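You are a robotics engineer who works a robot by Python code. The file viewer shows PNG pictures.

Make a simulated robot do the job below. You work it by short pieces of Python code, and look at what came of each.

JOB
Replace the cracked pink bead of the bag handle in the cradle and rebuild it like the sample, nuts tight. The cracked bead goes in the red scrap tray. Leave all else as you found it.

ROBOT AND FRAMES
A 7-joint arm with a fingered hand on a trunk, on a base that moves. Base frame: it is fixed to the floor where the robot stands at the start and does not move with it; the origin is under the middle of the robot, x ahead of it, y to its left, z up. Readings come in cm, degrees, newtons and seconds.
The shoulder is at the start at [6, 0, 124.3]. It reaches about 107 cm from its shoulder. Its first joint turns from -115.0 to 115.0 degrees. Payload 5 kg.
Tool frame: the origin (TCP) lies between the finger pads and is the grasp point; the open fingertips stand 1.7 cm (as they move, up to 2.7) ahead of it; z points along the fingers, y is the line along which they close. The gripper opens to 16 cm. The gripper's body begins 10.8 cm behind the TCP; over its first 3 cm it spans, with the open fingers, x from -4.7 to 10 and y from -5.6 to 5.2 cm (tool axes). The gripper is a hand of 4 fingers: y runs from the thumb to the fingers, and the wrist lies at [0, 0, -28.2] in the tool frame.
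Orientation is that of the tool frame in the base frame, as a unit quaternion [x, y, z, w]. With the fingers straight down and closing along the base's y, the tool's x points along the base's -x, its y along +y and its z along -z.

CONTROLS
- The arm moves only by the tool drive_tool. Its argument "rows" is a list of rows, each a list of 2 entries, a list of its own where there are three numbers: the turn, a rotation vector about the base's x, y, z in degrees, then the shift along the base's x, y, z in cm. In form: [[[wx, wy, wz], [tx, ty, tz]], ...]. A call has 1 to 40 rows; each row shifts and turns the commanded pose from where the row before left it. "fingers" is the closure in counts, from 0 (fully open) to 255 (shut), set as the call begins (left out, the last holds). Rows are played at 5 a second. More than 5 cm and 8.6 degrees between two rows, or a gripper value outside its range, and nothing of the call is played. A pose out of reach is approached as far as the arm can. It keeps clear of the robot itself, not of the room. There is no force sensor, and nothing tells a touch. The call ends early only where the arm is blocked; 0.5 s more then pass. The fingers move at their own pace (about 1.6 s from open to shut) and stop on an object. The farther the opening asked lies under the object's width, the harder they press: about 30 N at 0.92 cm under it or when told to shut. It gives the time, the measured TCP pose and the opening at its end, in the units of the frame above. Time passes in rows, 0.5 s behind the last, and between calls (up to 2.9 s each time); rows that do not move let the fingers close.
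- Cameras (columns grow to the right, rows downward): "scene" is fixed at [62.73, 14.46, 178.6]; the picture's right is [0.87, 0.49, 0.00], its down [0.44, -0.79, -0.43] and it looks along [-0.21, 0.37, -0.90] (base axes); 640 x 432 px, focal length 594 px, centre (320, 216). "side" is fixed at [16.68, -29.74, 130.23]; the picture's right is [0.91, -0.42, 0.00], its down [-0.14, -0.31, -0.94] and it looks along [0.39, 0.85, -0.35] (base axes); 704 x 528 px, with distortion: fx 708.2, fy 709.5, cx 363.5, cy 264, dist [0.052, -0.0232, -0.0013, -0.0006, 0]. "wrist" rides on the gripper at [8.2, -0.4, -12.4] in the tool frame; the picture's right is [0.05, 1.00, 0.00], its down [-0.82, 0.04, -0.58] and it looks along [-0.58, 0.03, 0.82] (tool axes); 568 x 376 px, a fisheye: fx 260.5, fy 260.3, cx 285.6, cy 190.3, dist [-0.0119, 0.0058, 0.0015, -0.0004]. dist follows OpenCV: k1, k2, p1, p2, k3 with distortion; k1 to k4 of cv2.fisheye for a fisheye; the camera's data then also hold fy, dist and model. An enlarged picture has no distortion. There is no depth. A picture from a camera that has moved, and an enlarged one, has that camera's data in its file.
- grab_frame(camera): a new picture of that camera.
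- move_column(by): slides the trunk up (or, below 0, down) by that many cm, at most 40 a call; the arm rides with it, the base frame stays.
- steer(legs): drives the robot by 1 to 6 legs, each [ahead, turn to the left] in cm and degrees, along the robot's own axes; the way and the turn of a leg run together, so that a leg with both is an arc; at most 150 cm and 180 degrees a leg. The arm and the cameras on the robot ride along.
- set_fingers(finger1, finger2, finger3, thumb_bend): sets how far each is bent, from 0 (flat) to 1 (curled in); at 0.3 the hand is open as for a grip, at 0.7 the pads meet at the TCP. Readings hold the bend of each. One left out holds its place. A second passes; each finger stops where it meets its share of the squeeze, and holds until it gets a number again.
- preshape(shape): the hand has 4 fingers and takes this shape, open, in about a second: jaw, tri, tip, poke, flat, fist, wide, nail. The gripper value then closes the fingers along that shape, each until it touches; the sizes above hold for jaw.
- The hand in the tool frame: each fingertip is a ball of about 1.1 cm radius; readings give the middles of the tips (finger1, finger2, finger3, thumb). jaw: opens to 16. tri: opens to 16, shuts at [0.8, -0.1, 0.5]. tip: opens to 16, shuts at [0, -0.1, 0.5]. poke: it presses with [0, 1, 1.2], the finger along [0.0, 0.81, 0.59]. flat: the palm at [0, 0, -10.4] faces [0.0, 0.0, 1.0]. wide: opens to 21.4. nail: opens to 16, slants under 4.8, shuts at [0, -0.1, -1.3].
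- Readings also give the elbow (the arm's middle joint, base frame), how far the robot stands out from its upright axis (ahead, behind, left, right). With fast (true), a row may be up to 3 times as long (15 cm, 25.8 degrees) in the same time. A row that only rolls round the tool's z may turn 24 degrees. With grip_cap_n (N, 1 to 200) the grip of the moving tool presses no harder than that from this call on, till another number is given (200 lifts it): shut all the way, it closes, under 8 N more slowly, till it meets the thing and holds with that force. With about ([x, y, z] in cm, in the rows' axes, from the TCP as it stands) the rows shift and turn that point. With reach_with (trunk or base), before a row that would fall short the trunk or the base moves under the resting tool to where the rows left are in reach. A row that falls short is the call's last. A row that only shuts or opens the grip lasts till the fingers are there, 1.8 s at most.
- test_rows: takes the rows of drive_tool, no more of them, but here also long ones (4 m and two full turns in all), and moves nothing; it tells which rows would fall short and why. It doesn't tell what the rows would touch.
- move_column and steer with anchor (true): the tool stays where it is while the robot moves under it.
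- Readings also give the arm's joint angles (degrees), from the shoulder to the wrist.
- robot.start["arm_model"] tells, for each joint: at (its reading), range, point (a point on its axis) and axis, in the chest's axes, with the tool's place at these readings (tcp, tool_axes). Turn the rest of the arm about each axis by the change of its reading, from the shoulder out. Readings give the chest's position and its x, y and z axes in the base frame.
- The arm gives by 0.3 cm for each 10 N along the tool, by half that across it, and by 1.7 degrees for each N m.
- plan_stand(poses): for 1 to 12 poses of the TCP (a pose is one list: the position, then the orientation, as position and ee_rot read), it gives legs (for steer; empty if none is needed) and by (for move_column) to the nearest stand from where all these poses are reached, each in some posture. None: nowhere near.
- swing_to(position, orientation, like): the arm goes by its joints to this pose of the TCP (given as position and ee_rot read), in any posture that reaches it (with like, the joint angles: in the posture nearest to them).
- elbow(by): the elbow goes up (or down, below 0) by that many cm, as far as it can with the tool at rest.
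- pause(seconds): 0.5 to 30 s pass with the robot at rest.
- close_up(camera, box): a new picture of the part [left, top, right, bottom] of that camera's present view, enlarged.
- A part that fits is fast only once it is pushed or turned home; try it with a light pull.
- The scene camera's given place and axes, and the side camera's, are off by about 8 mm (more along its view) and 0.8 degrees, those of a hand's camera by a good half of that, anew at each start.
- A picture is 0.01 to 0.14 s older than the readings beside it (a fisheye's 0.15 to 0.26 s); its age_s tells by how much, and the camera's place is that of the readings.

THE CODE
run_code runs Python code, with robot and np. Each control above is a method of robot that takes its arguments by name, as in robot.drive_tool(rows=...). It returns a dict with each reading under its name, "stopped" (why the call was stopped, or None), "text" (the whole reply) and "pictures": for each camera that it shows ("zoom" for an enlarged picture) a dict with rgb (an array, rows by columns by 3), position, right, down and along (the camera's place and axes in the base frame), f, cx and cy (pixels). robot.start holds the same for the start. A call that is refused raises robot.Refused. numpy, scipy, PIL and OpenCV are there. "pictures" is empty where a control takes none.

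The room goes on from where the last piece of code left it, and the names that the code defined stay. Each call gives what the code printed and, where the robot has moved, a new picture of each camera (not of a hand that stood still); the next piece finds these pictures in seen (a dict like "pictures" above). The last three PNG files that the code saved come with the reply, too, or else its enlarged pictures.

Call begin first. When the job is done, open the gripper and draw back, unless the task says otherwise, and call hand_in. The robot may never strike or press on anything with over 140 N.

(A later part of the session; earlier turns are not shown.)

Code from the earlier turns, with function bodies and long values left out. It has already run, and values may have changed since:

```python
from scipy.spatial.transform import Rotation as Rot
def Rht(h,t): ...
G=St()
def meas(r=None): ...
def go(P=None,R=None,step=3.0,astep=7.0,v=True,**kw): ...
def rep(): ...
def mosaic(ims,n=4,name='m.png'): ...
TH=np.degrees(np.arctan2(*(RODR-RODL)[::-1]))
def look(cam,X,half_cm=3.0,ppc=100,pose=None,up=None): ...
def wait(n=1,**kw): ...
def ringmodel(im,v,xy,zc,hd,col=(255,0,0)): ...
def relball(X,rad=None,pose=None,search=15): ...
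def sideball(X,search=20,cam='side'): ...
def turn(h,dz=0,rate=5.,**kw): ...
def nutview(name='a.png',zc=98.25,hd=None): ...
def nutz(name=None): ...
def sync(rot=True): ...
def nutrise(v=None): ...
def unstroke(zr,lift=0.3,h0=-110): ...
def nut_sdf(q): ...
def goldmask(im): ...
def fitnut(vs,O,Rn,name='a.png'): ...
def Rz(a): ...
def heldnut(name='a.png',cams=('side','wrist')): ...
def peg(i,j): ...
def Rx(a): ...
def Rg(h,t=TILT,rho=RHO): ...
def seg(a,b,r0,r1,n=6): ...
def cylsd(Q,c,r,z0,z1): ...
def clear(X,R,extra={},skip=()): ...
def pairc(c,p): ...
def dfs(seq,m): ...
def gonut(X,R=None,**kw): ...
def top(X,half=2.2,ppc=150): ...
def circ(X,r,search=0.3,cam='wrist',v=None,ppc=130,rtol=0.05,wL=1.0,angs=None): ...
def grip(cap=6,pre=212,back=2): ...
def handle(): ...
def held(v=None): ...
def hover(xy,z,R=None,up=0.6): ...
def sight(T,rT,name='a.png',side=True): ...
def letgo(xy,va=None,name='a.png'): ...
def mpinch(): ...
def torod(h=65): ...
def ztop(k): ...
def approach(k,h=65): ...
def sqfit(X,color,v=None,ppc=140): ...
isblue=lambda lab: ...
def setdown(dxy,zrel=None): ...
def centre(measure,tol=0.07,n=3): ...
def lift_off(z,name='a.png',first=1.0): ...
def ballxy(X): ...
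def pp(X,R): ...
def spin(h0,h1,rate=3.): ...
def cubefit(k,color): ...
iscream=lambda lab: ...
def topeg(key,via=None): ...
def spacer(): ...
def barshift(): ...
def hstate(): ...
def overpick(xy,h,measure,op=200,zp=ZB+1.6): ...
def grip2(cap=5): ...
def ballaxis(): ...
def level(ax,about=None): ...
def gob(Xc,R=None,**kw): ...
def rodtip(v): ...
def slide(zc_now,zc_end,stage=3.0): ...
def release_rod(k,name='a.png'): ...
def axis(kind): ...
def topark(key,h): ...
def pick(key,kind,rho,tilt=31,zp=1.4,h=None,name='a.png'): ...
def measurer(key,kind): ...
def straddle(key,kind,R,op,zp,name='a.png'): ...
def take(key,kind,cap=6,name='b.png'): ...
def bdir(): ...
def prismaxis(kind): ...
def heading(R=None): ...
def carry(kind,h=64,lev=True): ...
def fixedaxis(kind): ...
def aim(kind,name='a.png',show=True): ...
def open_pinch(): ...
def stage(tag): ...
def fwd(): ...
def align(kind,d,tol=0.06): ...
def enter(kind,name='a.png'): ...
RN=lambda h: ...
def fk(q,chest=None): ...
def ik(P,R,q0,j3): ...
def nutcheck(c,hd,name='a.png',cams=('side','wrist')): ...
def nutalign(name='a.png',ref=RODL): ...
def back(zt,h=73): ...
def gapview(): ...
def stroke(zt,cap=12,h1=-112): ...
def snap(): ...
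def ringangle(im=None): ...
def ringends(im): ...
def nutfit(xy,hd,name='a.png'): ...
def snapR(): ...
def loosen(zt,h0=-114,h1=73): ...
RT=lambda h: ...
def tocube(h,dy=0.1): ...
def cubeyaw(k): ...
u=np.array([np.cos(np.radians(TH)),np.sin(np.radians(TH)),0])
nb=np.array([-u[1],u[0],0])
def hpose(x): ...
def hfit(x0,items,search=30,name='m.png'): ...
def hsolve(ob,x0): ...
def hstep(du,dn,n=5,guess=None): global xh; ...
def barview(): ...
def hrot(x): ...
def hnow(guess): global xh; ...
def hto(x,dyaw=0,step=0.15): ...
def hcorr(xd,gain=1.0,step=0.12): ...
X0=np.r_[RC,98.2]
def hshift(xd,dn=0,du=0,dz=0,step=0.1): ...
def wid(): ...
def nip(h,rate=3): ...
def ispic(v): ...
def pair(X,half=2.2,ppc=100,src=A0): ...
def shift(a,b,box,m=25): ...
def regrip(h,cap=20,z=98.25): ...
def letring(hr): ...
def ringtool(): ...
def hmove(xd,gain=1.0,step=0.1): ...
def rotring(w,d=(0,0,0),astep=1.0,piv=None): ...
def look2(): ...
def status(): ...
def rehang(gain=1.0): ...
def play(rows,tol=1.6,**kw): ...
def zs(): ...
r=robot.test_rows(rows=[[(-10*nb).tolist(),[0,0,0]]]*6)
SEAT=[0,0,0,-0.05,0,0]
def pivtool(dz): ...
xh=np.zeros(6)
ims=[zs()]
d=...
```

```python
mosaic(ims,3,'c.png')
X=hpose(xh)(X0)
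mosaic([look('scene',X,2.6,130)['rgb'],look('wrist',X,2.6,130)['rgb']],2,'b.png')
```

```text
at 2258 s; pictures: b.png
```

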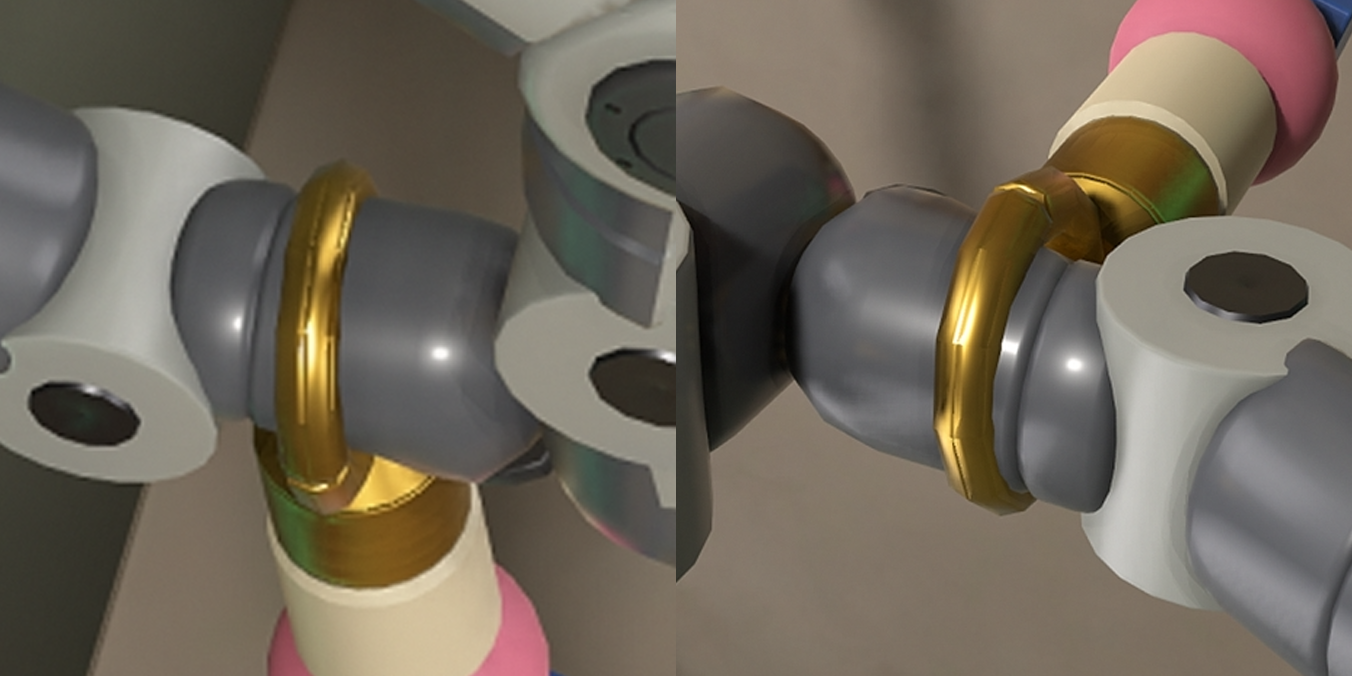

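```python
go(G.P+[0,0,0.35],step=0.1,v=False); hnow(xh)
rotring(11*nb,piv=pivtool(0)); G.lean=-10; status()
HANG=[0,0,0,-0.05,0,0.1]
go(G.P+rehang(),step=0.1,v=False); status()
for b in (0.745,0.715):
    go(G.P-0.3*G.R[:,1]+0.1*G.R[:,2]*(-1),step=0.1,v=False)
    G.r=robot.set_fingers(finger2=b,thumb_bend=G.r['bend'][3]-0.0); rep(); status(); print(G.r['bend'])
    go(G.P+rehang(),step=0.1,v=False); status()
X=hpose(xh)(X0); im1=zs(); im2=look('wrist',X,2.6,130)['rgb']
mosaic([im1,im2],2,'a.png')
```

```text
pose [-0.08 -0.13  0.25 -0.1   0.05  0.06] err 0.05 left bottom [-0.1  -0.01  0.04] right bottom [-0.1   0.05  0.06]
t 2261.5 P [28.04 50.4  97.58] err [ 0.18  0.06 -0.12] rerr [-0.08 -0.27  0.02] w 11.14 tips [-0.03, -0.99, -0.53] [0.03, -2.8, 0.47] q [-40.0, 55.4, 38.2, 106.9, 121.1, -47.0, 117.1]
pose [ 0.26 -0.04  0.19 -0.11  0.04 -0.04] err 0.05 left bottom [-0.11 -0.    0.03] right bottom [-0.11  0.04 -0.03]
   lean -10 ring-tip (y,z) [ 0.78 -0.09] ring [-0.07 -0.21 -0.62]
move [-0.02 -0.01  0.07]
pose [ 0.08  0.02  0.2  -0.11  0.05  0.02] err 0.05 left bottom [-0.11  0.    0.04] right bottom [-0.11  0.04  0.02]
   lean -10 ring-tip (y,z) [ 0.8  -0.05] ring [-0.09 -0.19 -0.58]
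t 2264.3 P [28.28 50.67 97.93] err [0.18 0.25 0.  ] rerr [-0.05 -0.43  0.02] w 11.05 tips [-0.06, -0.53, -0.07] [0.01, -2.7, 0.37] q [-39.7, 55.1, 38.5, 106.7, 121.5, -47.2, 116.6]
pose [ 0.12 -0.    0.3  -0.11  0.07  0.  ] err 0.05 left bottom [-0.11  0.    0.03] right bottom [-0.11  0.07  0.01]
   lean -10 ring-tip (y,z) [ 0.74 -0.28] ring [ 0.11  0.21 -0.35]
[0.27, 0.76, 0.28, 0.63]
move [ 0.02 -0.    0.07]
pose [ 0.05 -0.05  0.29 -0.11  0.07  0.02] err 0.05 left bottom [-0.11  0.    0.03] right bottom [-0.11  0.07  0.02]
   lean -10 ring-tip (y,z) [ 0.68 -0.29] ring [ 0.02  0.31 -0.25]
t 2266.9 P [28.7  50.73 98.07] err [ 0.31  0.21 -0.07] rerr [-0.01 -0.59 -0.14] w 11.05 tips [-0.03, -0.06, 0.17] [0.01, -2.7, 0.37] q [-39.4, 55.0, 38.5, 106.4, 121.8, -47.4, 116.0]
pose [ 0.27  0.16  0.28 -0.11  0.07 -0.04] err 0.05 left bottom [-0.11  0.    0.02] right bottom [-0.11  0.06 -0.03]
   lean -10 ring-tip (y,z) [ 0.66 -0.44] ring [ 0.08  0.6  -0.27]
[0.27, 0.75, 0.28, 0.63]
move [-0.02  0.05  0.08]
pose [-0.44 -0.02  0.32 -0.1   0.08  0.16] err 0.06 left bottom [-0.1   0.    0.05] right bottom [-0.1   0.07  0.14]
   lean -10 ring-tip (y,z) [ 0.73 -0.29] ring [ 0.05  0.73 -0.08]
at 2267 s; pictures: scene, wrist, side, m.png, a.png
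```

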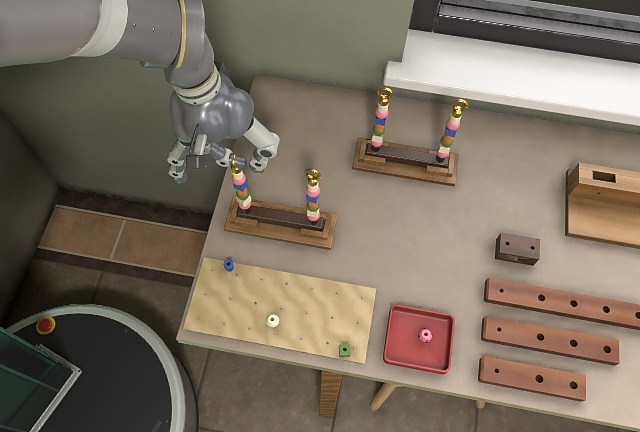

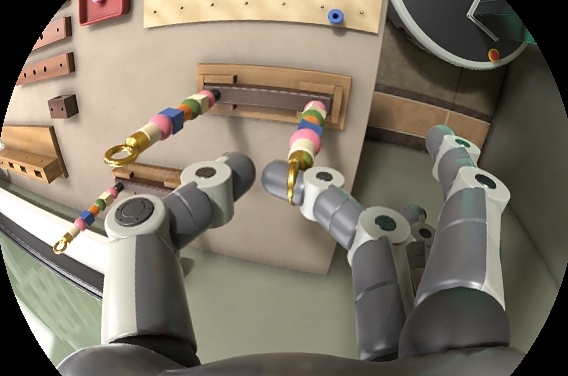

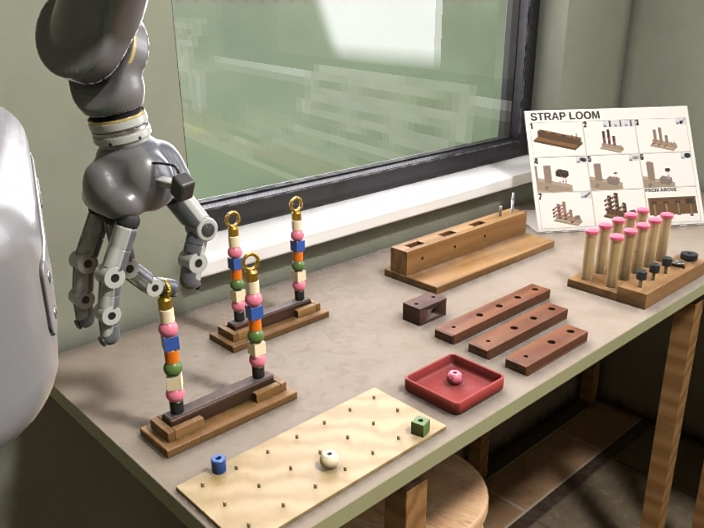

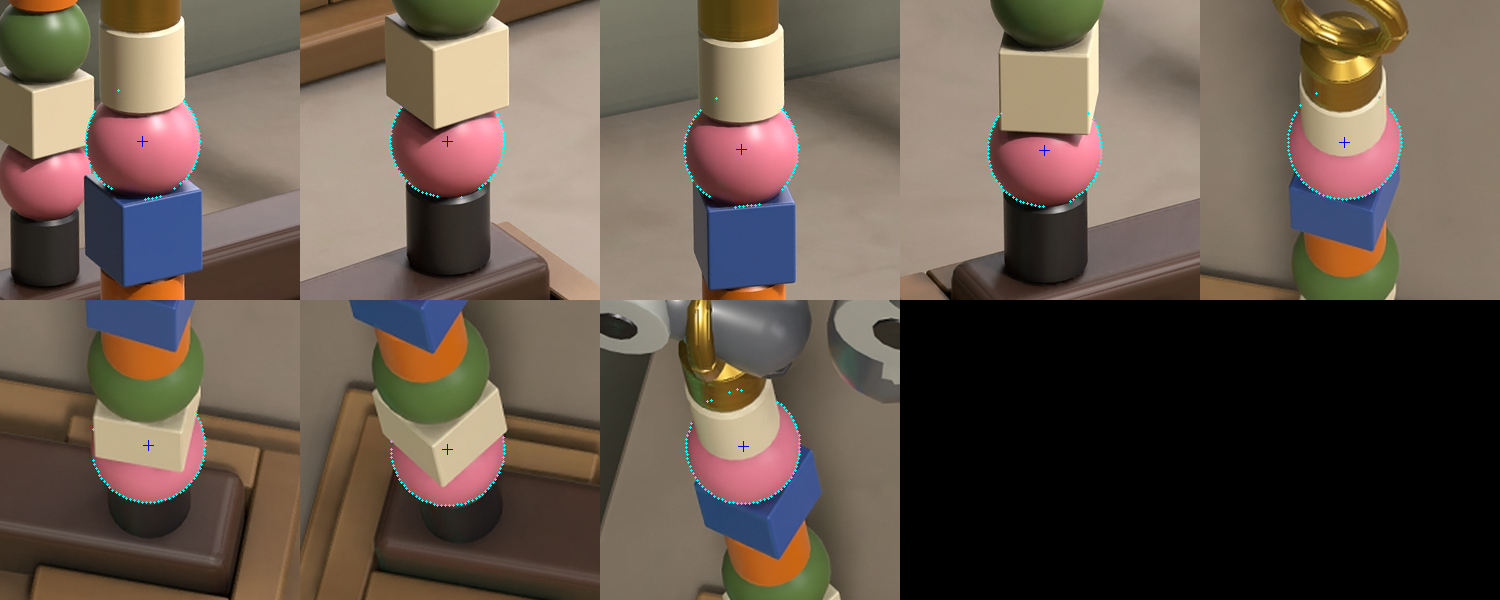

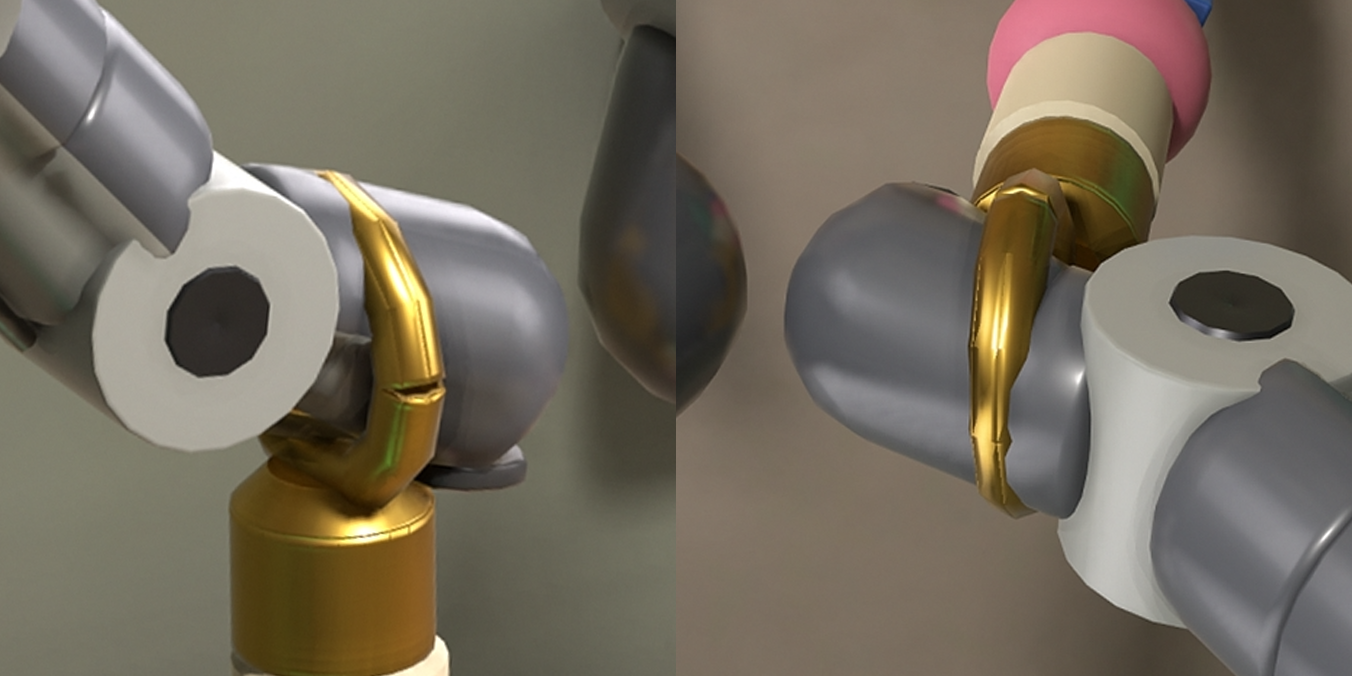

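```python
for b in (0.68,0.645):
    go(G.P+rehang()-0.2*G.R[:,1],step=0.1,v=False)
    G.r=robot.set_fingers(finger2=b); rep(); status(); print(G.r['bend'])
    if xh[0]<-2.5: break
go(G.P+rehang(),step=0.1); status()
X=hpose(xh)(X0); im1=zs(); im2=look('wrist',X,2.6,130)['rgb']
mosaic([im1,im2],2,'a.png')
```

```text
move [ 0.19 -0.01  0.05]
t 2269.8 P [28.84 50.77 98.16] err [ 0.12  0.09 -0.15] rerr [ 0.01 -0.76 -0.05] w 11.05 tips [0.06, 0.15, 0.22] [0.01, -2.7, 0.37] q [-39.3, 54.9, 38.6, 106.2, 122.1, -47.6, 115.7]
pose [ 0.1  -0.02  0.32 -0.11  0.08  0.  ] err 0.05 left bottom [-0.11 -0.    0.03] right bottom [-0.11  0.07  0.01]
   lean -10 ring-tip (y,z) [ 0.66 -0.44] ring [ 0.01  0.81 -0.22]
[0.27, 0.74, 0.28, 0.63]
move [ 0.03 -0.01  0.07]
t 2271.7 P [29.1  50.83 98.41] err [ 0.16  0.08 -0.  ] rerr [ 0.   -0.75  0.01] w 11.05 tips [0.02, 0.33, 0.29] [0.01, -2.7, 0.37] q [-39.2, 55.0, 38.6, 106.0, 122.3, -47.8, 115.4]
pose [ 0.1  -0.1   0.31 -0.11  0.08  0.01] err 0.05 left bottom [-0.11  0.    0.03] right bottom [-0.11  0.07  0.01]
   lean -10 ring-tip (y,z) [ 0.79 -0.32] ring [-0.06  1.12 -0.03]
[0.27, 0.73, 0.28, 0.63]
move [ 0.03 -0.03  0.07]
t 2272.4 P [29.09 50.84 98.41] err [ 0.12  0.11 -0.07] rerr [ 0.   -0.75  0.01] w 11.05 tips [0.0, 0.37, 0.31] [0.01, -2.7, 0.37] q [-39.1, 54.8, 38.6, 106.1, 122.2, -47.7, 115.5]
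pose [-0.05  0.17  0.29 -0.11  0.07  0.05] err 0.05 left bottom [-0.11 -0.    0.04] right bottom [-0.11  0.06  0.05]
   lean -10 ring-tip (y,z) [ 0.78 -0.35] ring [ 0.05  1.15 -0.04]
at 2272 s; pictures: scene, wrist, side, m.png, a.png
```

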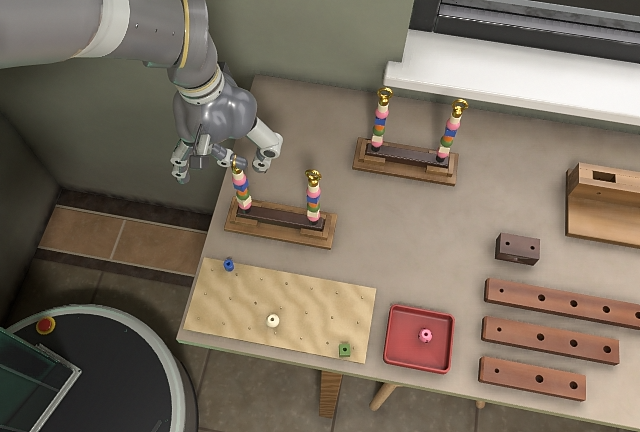

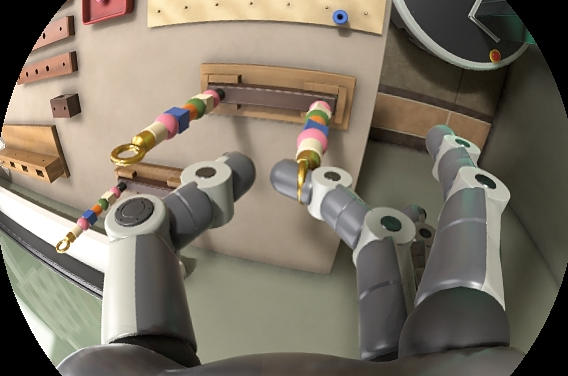

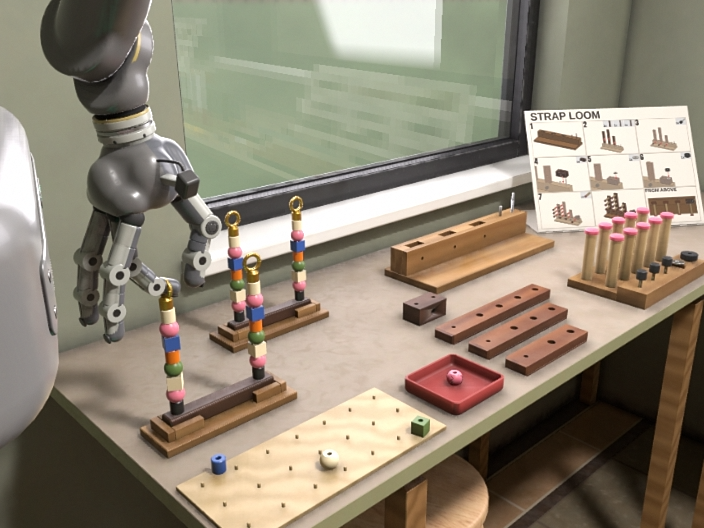

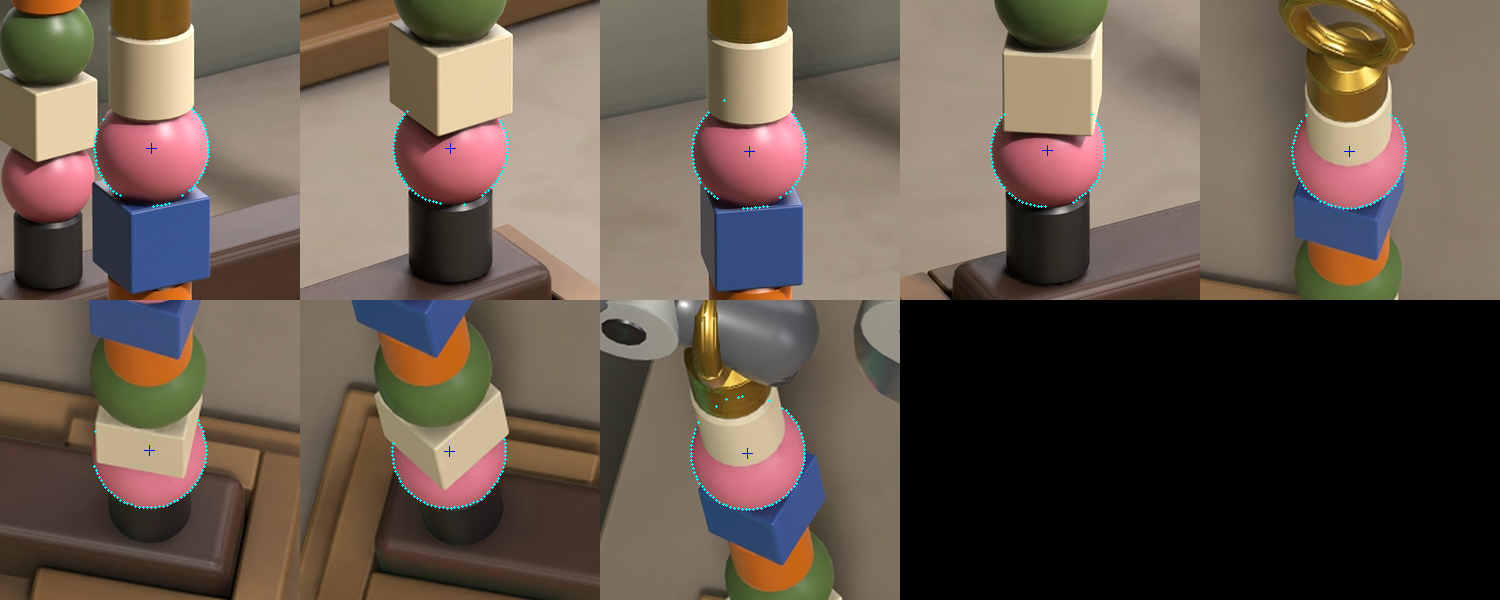

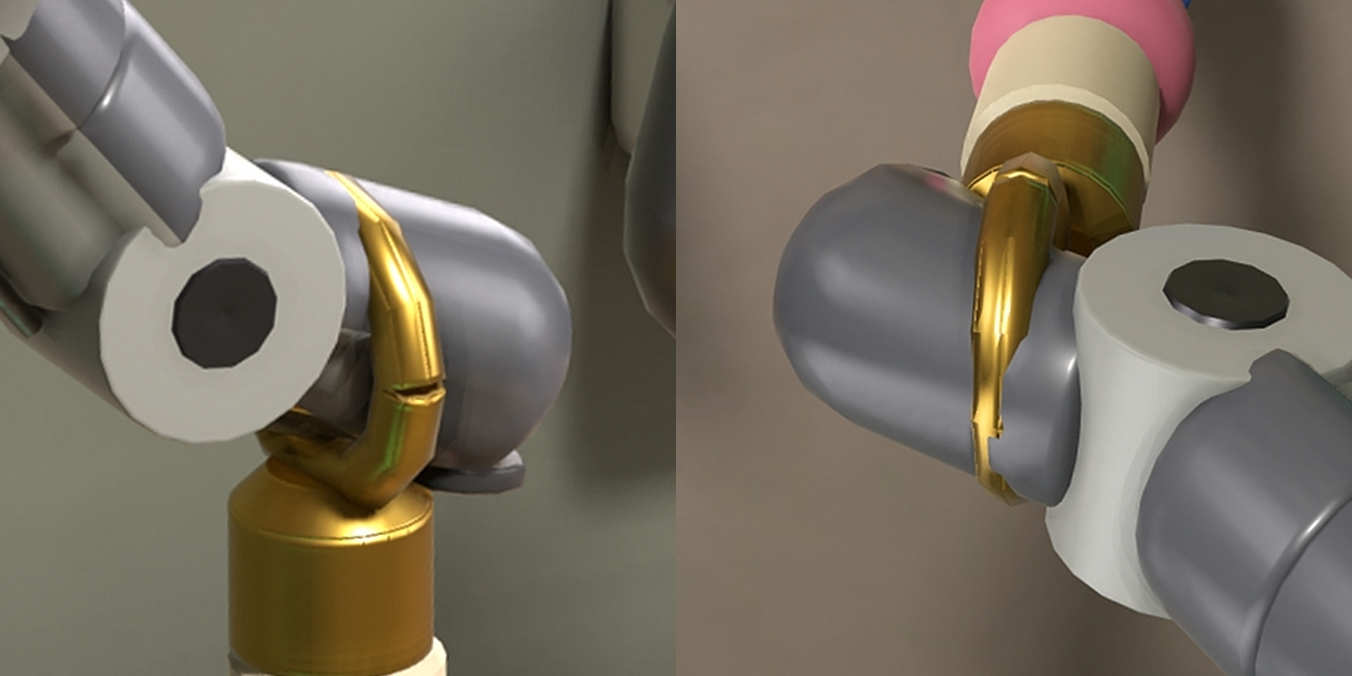

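```python
def load(): 
    Pm,Rm=meas(); return np.round(Rot.from_matrix(Rm@G.R.T).as_rotvec(degrees=True),2)
HANG=[-0.3,0,0,-0.1,0,0.2]
rotring([0,0,-16],astep=2,piv=pivtool(0)); G.h=-86; status()
AX=np.array([np.cos(np.radians(G.h+180)),np.sin(np.radians(G.h+180)),0]); print(AX,nb)
ims=[]
for k in range(3):
    rotring(6*AX,d=rehang()-0.1*u,piv=pivtool(0)); G.lean+=6; status(); print('   bend',G.r['bend'],'load',load()); ims.append(zs())
    if xh[5]>0.8 or abs(xh[0])>2: break
mosaic(ims,3,'a.png')
```

```text
t 2274.3 P [29.31 50.44 98.45] err [ 0.26  0.02 -0.03] rerr [ 0.2  -0.38  0.25] w 11.04 tips [0.0, 0.37, 0.31] [0.01, -2.7, 0.37] q [-42.3, 54.1, 35.4, 104.2, 128.3, -48.7, 127.3]
pose [-0.02  0.1  -0.08 -0.1  -0.02  0.03] err 0.05 left bottom [-0.1  -0.    0.03] right bottom [-0.1  -0.02  0.03]
   lean -10 ring-tip (y,z) [ 0.92 -0.32] ring [-0.09  1.29 -0.01]
[-0.07  1.    0.  ] [-0.32  0.95  0.  ]
move [-0.09  0.04  0.1 ]
t 2275.9 P [29.14 50.41 98.24] err [ 0.26  0.01 -0.21] rerr [ 0.13 -1.02  0.05] w 11.04 tips [-0.02, 0.2, 0.09] [0.01, -2.7, 0.37] q [-37.7, 56.2, 38.9, 102.3, 133.6, -49.7, 120.3]
pose [-0.07  0.39 -0.06 -0.1  -0.02  0.16] err 0.05 left bottom [-0.1  -0.    0.14] right bottom [-0.1  -0.02  0.15]
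   lean -4 ring-tip (y,z) [ 0.88 -0.28] ring [-0.    1.08 -0.19]
   bend [0.27, 0.74, 0.28, 0.63] load [ 0.13 -1.02  0.05]
move [-0.07  0.13 -0.01]
t 2277.6 P [28.83 50.63 98.08] err [ 0.18  0.17 -0.24] rerr [ 0.1  -0.94  0.11] w 11.04 tips [0.05, -0.17, -0.28] [0.01, -2.7, 0.37] q [-33.3, 59.4, 42.9, 99.3, 139.9, -52.7, 113.1]
pose [ 0.22 -0.01 -0.05 -0.11 -0.02  0.43] err 0.06 left bottom [-0.11 -0.    0.49] right bottom [-0.11 -0.02  0.44]
   lean 2 ring-tip (y,z) [ 0.92 -0.31] ring [ 0.09  0.75 -0.59]
   bend [0.27, 0.76, 0.28, 0.63] load [ 0.1  -0.94  0.11]
move [-0.16  0.   -0.36]
t 2279.3 P [28.55 50.57 97.64] err [ 0.21  0.19 -0.25] rerr [-0.16 -1.1   0.28] w 11.04 tips [0.02, -0.27, -0.74] [0.01, -2.7, 0.37] q [-30.0, 62.9, 45.8, 96.4, 145.0, -55.8, 107.5]
pose [-0.04  0.37 -0.26 -0.09  0.02  0.37] err 0.03 left bottom [-0.09  0.08  0.36] right bottom [-0.09  0.02  0.37]
   lean 8 ring-tip (y,z) [ 0.89 -0.11] ring [ 0.11  0.62 -0.85]
   bend [0.27, 0.78, 0.28, 0.63] load [-0.16 -1.1   0.28]
at 2279 s; pictures: scene, wrist, side, m.png
```

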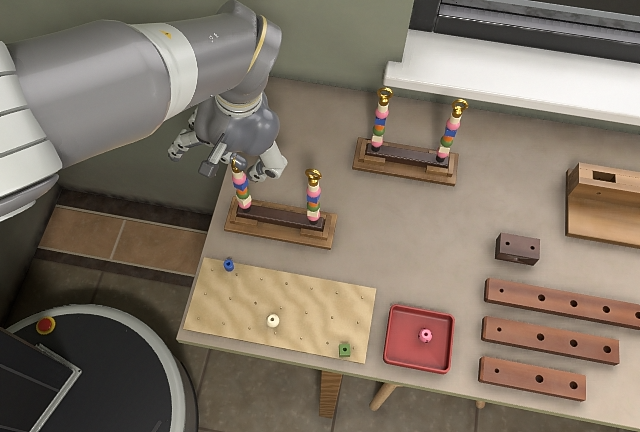

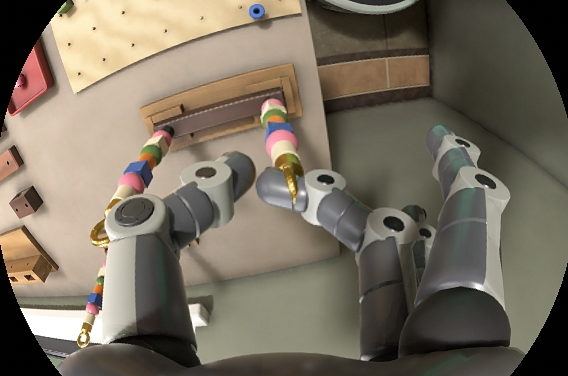

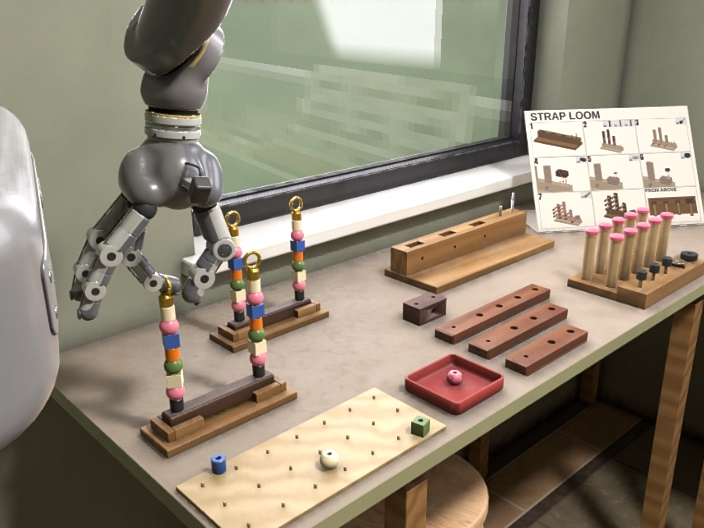

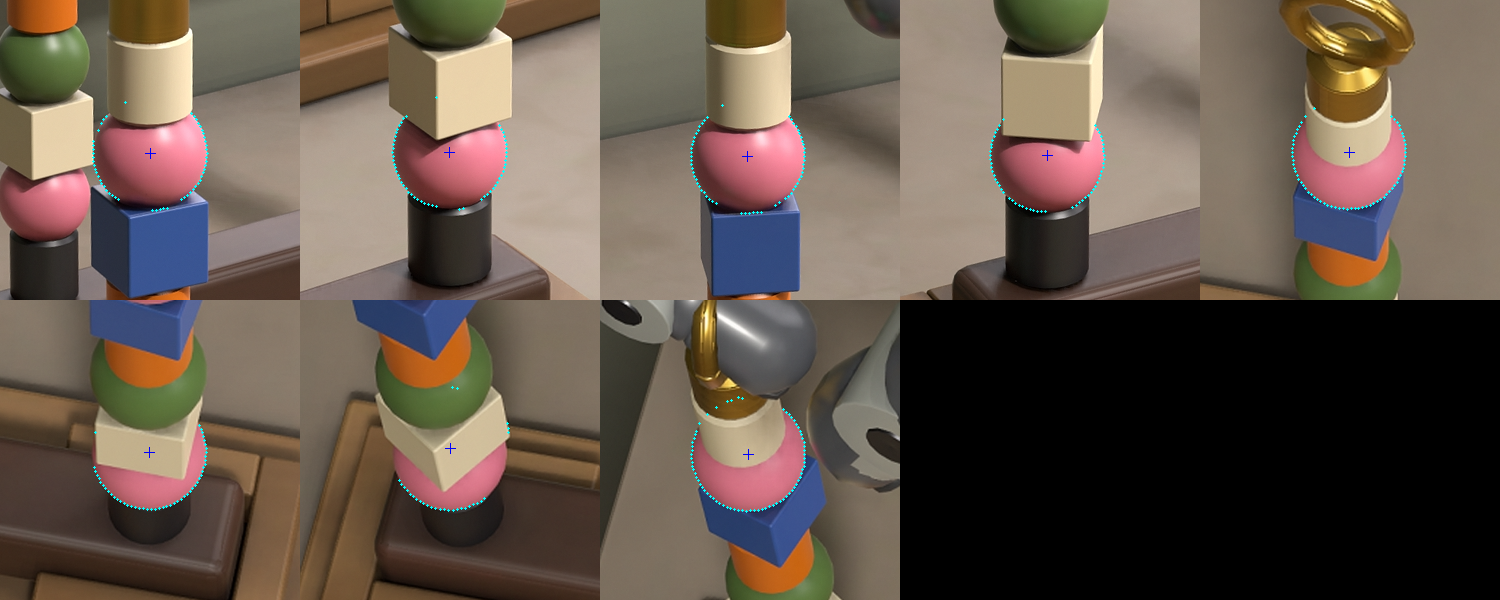

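```python
G.r=robot.set_fingers(finger2=0.78); rep(); status()
wait(2,grip_cap_n=60); rep(); status(); print('   bend',G.r['bend'],'load',load())
ims=[zs()]
rotring(5*AX,d=rehang()-0.1*u,piv=pivtool(0)); G.lean+=5; status(); print('   bend',G.r['bend'],'load',load()); ims.append(zs())
mosaic(ims,2,'a.png')
```

```text
t 2280.2 P [28.42 50.48 97.64] err [ 0.08  0.1  -0.25] rerr [-0.18 -0.78  0.2 ] w 11.02 tips [-0.02, -0.59, -0.87] [0.01, -2.7, 0.37] q [-29.8, 63.1, 46.0, 96.2, 145.3, -56.0, 107.3]
pose [ 0.63  0.39 -0.27 -0.09  0.01  0.26] err 0.04 left bottom [-0.09  0.08  0.42] right bottom [-0.09  0.02  0.28]
   lean 8 ring-tip (y,z) [ 0.88 -0.08] ring [-0.01  0.29 -0.95]
t 2280.7 P [28.43 50.49 97.66] err [ 0.09  0.11 -0.23] rerr [ 0.06 -0.69  0.19] w 11.01 tips [-0.03, -0.6, -0.91] [0.01, -2.7, 0.37] q [-29.8, 63.2, 46.1, 96.2, 145.4, -56.0, 107.2]
pose [ 0.91  0.4  -0.25 -0.09  0.01  0.25] err 0.03 left bottom [-0.09  0.07  0.47] right bottom [-0.09  0.02  0.27]
   lean 8 ring-tip (y,z) [ 0.81 -0.08] ring [-0.02  0.21 -0.99]
   bend [0.27, 0.79, 0.28, 0.63] load [ 0.06 -0.69  0.19]
move [-0.38  0.05 -0.32]
t 2282.5 P [27.98 50.55 97.41] err [ 0.2   0.28 -0.16] rerr [ 0.04 -0.32 -0.05] w 11.08 tips [-0.01, -0.98, -1.19] [0.01, -2.7, 0.37] q [-27.1, 66.3, 48.5, 93.9, 149.7, -58.8, 103.1]
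pose [ 0.74  0.52 -0.2  -0.1   0.01  0.23] err 0.04 left bottom [-0.09  0.06  0.41] right bottom [-0.1   0.01  0.25]
   lean 13 ring-tip (y,z) [ 0.94 -0.05] ring [ 0.14 -0.04 -1.24]
   bend [0.27, 0.81, 0.28, 0.63] load [ 0.04 -0.32 -0.05]
at 2283 s; pictures: scene, wrist, side, m.png, a.png
```

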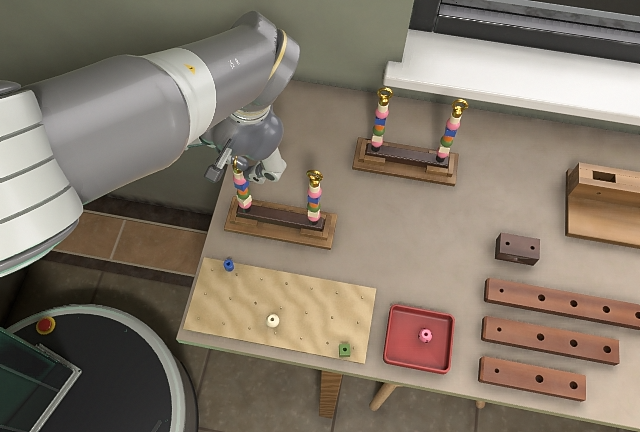

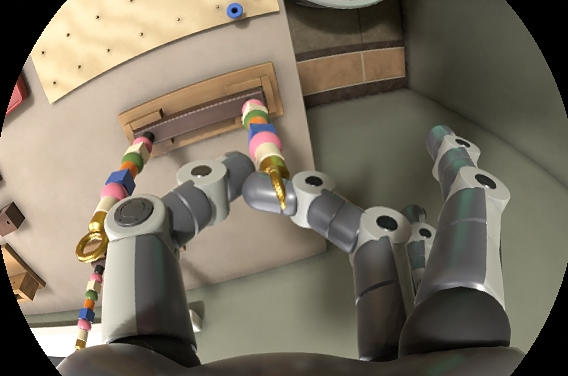

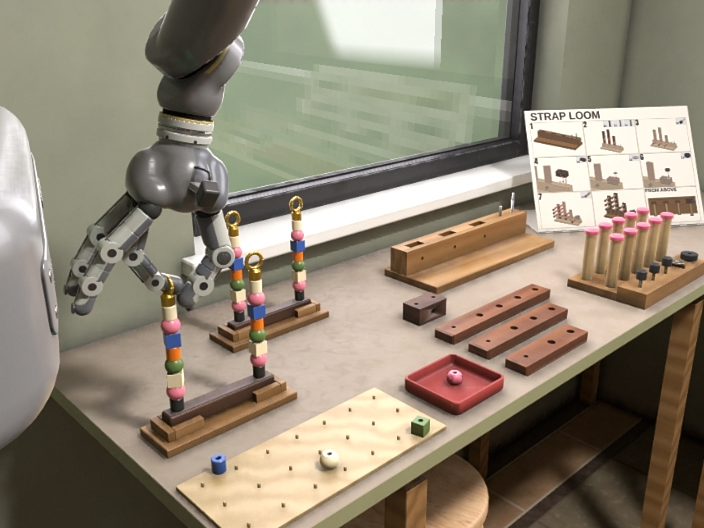

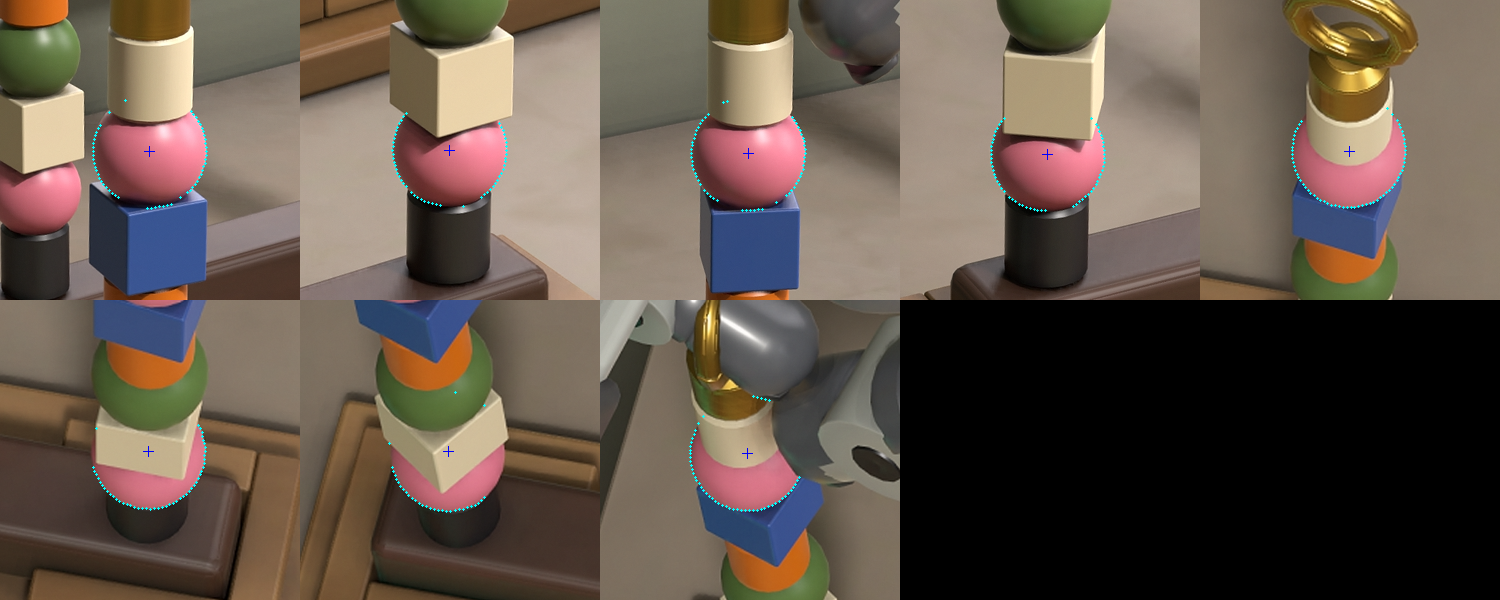

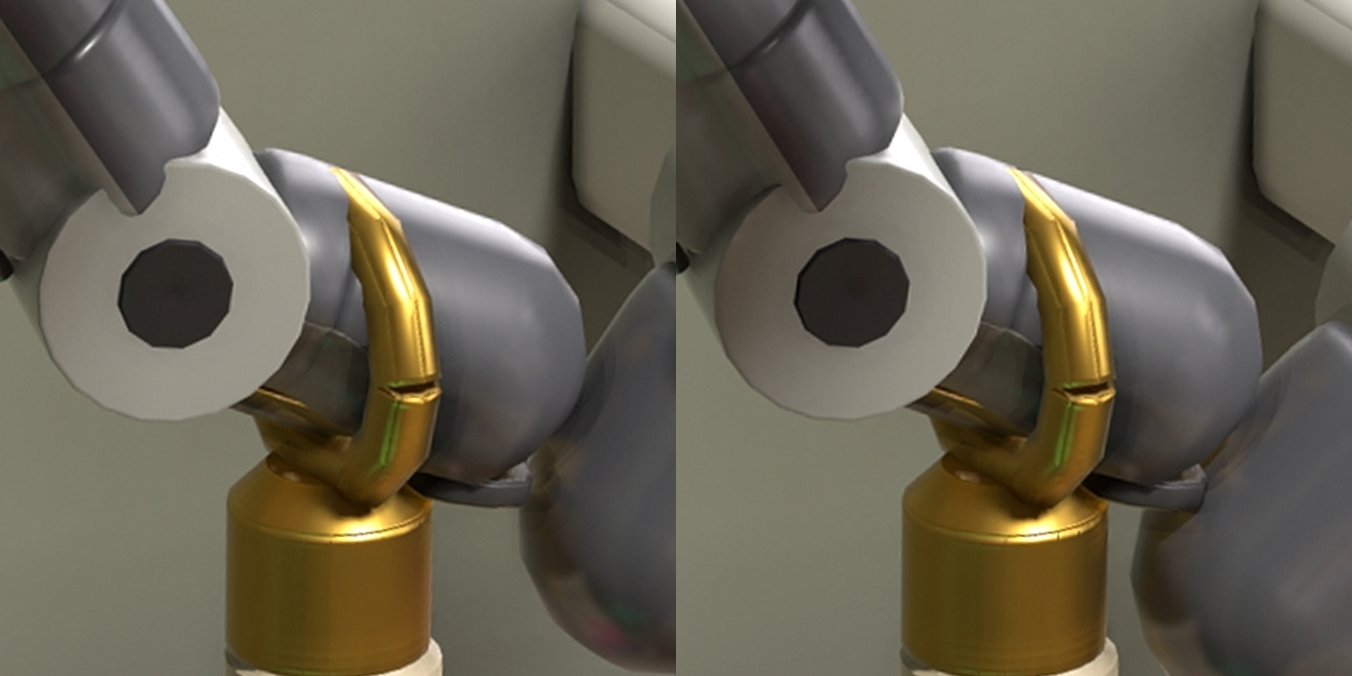

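```python
AL=20.
def rv(w): return Rot.from_rotvec(w,degrees=True).as_matrix()
RZ0=rv(-AL*nb)@Rht(TH-90,0)
def RW(rho,th): return rv(th*nb)@rv(rho*u)@RZ0
piv=pivtool(0); Xr=hpose([0,0,0,0,0,0])(X0)
path=[RZ0]+[RW(r_,0) for r_ in (15,30,45,60,75,90)]+[RW(90,t_) for t_ in (15,30,45,60,70)]
def rowsfor(path,piv):
    rows=[]; P0,R0_=G.P.copy(),G.R.copy()
    for Rn in path:
        Pn=Xr-Rn@piv; rows.append([Rot.from_matrix(Rn@R0_.T).as_rotvec(degrees=True).tolist(),(Pn-P0).tolist()]); P0,R0_=Pn,Rn
    return rows
print(robot.test_rows(rows=rowsfor(path,np.array([0,0.2,-0.6])))['text'][:700])
print(robot.test_rows(rows=rowsfor(path[:7]+[RW(90,-t_) for t_ in (15,30,45,60)],np.array([0,0.2,-0.6])))['text'][:700])
HANG=[0,0,0,-0.05,0,0.05]
def toR(Rn,maxang=8,**kw):
    w=Rot.from_matrix(Rn@G.R.T).as_rotvec(degrees=True); n=int(np.ceil(np.linalg.norm(w)/maxang))
    for i in range(n):
        rotring(w/n,d=rehang(),piv=pivtool(0),astep=1.5); status(); print('   bend',G.r['bend'],'load',load())
        if xh[5]>0.9 or abs(xh[0])>2.5 or abs(xh[1])>3: print('STOP'); return False
    return True
G.lean=None
toR(RZ0)
X=hpose(xh)(X0); mosaic([zs(),look('scene',X,2.6,130)['rgb']],2,'a.png')
```

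```text
would fall short: row 6, 7, 8, 9, 10, 11, 12 (row 6: the arm would meet the robot's body; short by 0.1 cm and 7.0 degrees; another posture of the arm reaches the last pose; with reach_with the robot looks for a place from which the rows are in reach)
fingertips at the last pose, as now bent (base frame): [[21.5, 52.7, 105.1], [28.8, 49.8, 97.3], [26.9, 54.5, 107.0], [29.2, 50.9, 95.3]]
would fall short: row 6, 7, 8, 9, 10, 11 (row 6: the arm would meet the robot's body; short by 0.1 cm and 7.0 degrees; another posture of the arm reaches the last pose; with reach_with the robot looks for a place from which the rows are in reach)
fingertips at the last pose, as now bent (base frame): [[25.4, 54.0, 89.4], [29.0, 49.8, 99.0], [20.5, 52.3, 92.5], [29.7, 51.0, 100.8]]
move [-0.19  0.11 -0.36]
t 2283.9 P [27.86 50.54 96.94] err [ 0.17  0.21 -0.24] rerr [-0.11 -0.13 -0.3 ] w 11.01 tips [-0.04, -1.03, -1.24] [0.02, -2.71, 0.24] q [-30.5, 63.0, 45.5, 97.6, 142.8, -53.8, 106.6]
pose [ 0.32 -0.22  0.26 -0.11 -0.02  0.02] err 0.05 left bottom [-0.11 -0.08  0.1 ] right bottom [-0.11 -0.02  0.03]
   lean None ring-tip (y,z) [ 0.92 -0.14] ring [ 0.07 -0.11 -1.38]
   bend [0.27, 0.81, 0.28, 0.42] load [-0.11 -0.13 -0.3 ]
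move [-0.04  0.01 -0.05]
t 2285.4 P [27.96 50.45 96.98] err [ 0.17  0.1  -0.13] rerr [-0.18  0.17  0.2 ] w 11.0 tips [-0.04, -1.03, -1.24] [0.0, -2.6, 0.21] q [-33.8, 59.9, 42.7, 101.4, 134.8, -50.1, 111.1]
pose [ 0.02 -0.17  0.23 -0.1  -0.01  0.1 ] err 0.06 left bottom [-0.1  -0.07  0.1 ] right bottom [-0.1  -0.02  0.1 ]
   lean None ring-tip (y,z) [ 0.94 -0.08] ring [-0.01 -0.09 -1.32]
   bend [0.27, 0.81, 0.28, 0.42] load [-0.18  0.17  0.2 ]
move [ 0.04  0.02 -0.05]
t 2286.9 P [28.15 50.52 96.92] err [ 0.17  0.11 -0.14] rerr [-0.21 -0.02 -0.17] w 11.0 tips [-0.04, -1.03, -1.24] [0.0, -2.6, 0.21] q [-38.8, 56.6, 38.3, 104.8, 126.4, -46.3, 117.7]
pose [ 0.17 -0.25  0.29 -0.11 -0.02  0.03] err 0.06 left bottom [-0.11 -0.09  0.07] right bottom [-0.11 -0.03  0.04]
   lean None ring-tip (y,z) [ 0.95 -0.11] ring [ 0.02 -0.08 -1.35]
   bend [0.27, 0.81, 0.28, 0.42] load [-0.21 -0.02 -0.17]
move [ 0.01  0.01 -0.02]
t 2288.3 P [28.31 50.59 96.96] err [ 0.18  0.13 -0.09] rerr [ 0.04 -0.03  0.18] w 11.0 tips [-0.04, -1.03, -1.24] [0.0, -2.6, 0.21] q [-44.2, 54.0, 33.7, 108.0, 117.1, -43.9, 125.6]
pose [-0.07 -0.41  0.32 -0.1  -0.    0.06] err 0.05 left bottom [-0.1  -0.08  0.05] right bottom [-0.1  -0.01  0.06]
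   lean None ring-tip (y,z) [ 1.05 -0.09] ring [-0.02  0.02 -1.33]
   bend [0.27, 0.81, 0.28, 0.42] load [ 0.04 -0.03  0.18]
move [ 0.08 -0.05  0.  ]
t 2290.0 P [28.28 50.59 97.14] err [-0.07  0.11  0.03] rerr [ 0.02  0.04 -0.06] w 10.96 tips [-0.04, -1.03, -1.24] [0.05, -2.57, 0.08] q [-49.7, 52.2, 29.2, 111.0, 107.3, -43.3, 135.6]
pose [-0.14 -0.04  0.31 -0.1   0.03  0.07] err 0.06 left bottom [-0.1  -0.04  0.04] right bottom [-0.1   0.03  0.07]
   lean None ring-tip (y,z) [0.95 0.1 ] ring [ 0.07 -0.08 -1.14]
   bend [0.27, 0.81, 0.28, 0.43] load [ 0.02  0.04 -0.06]
at 2290 s; pictures: scene, wrist, side, m.png, a.png
```

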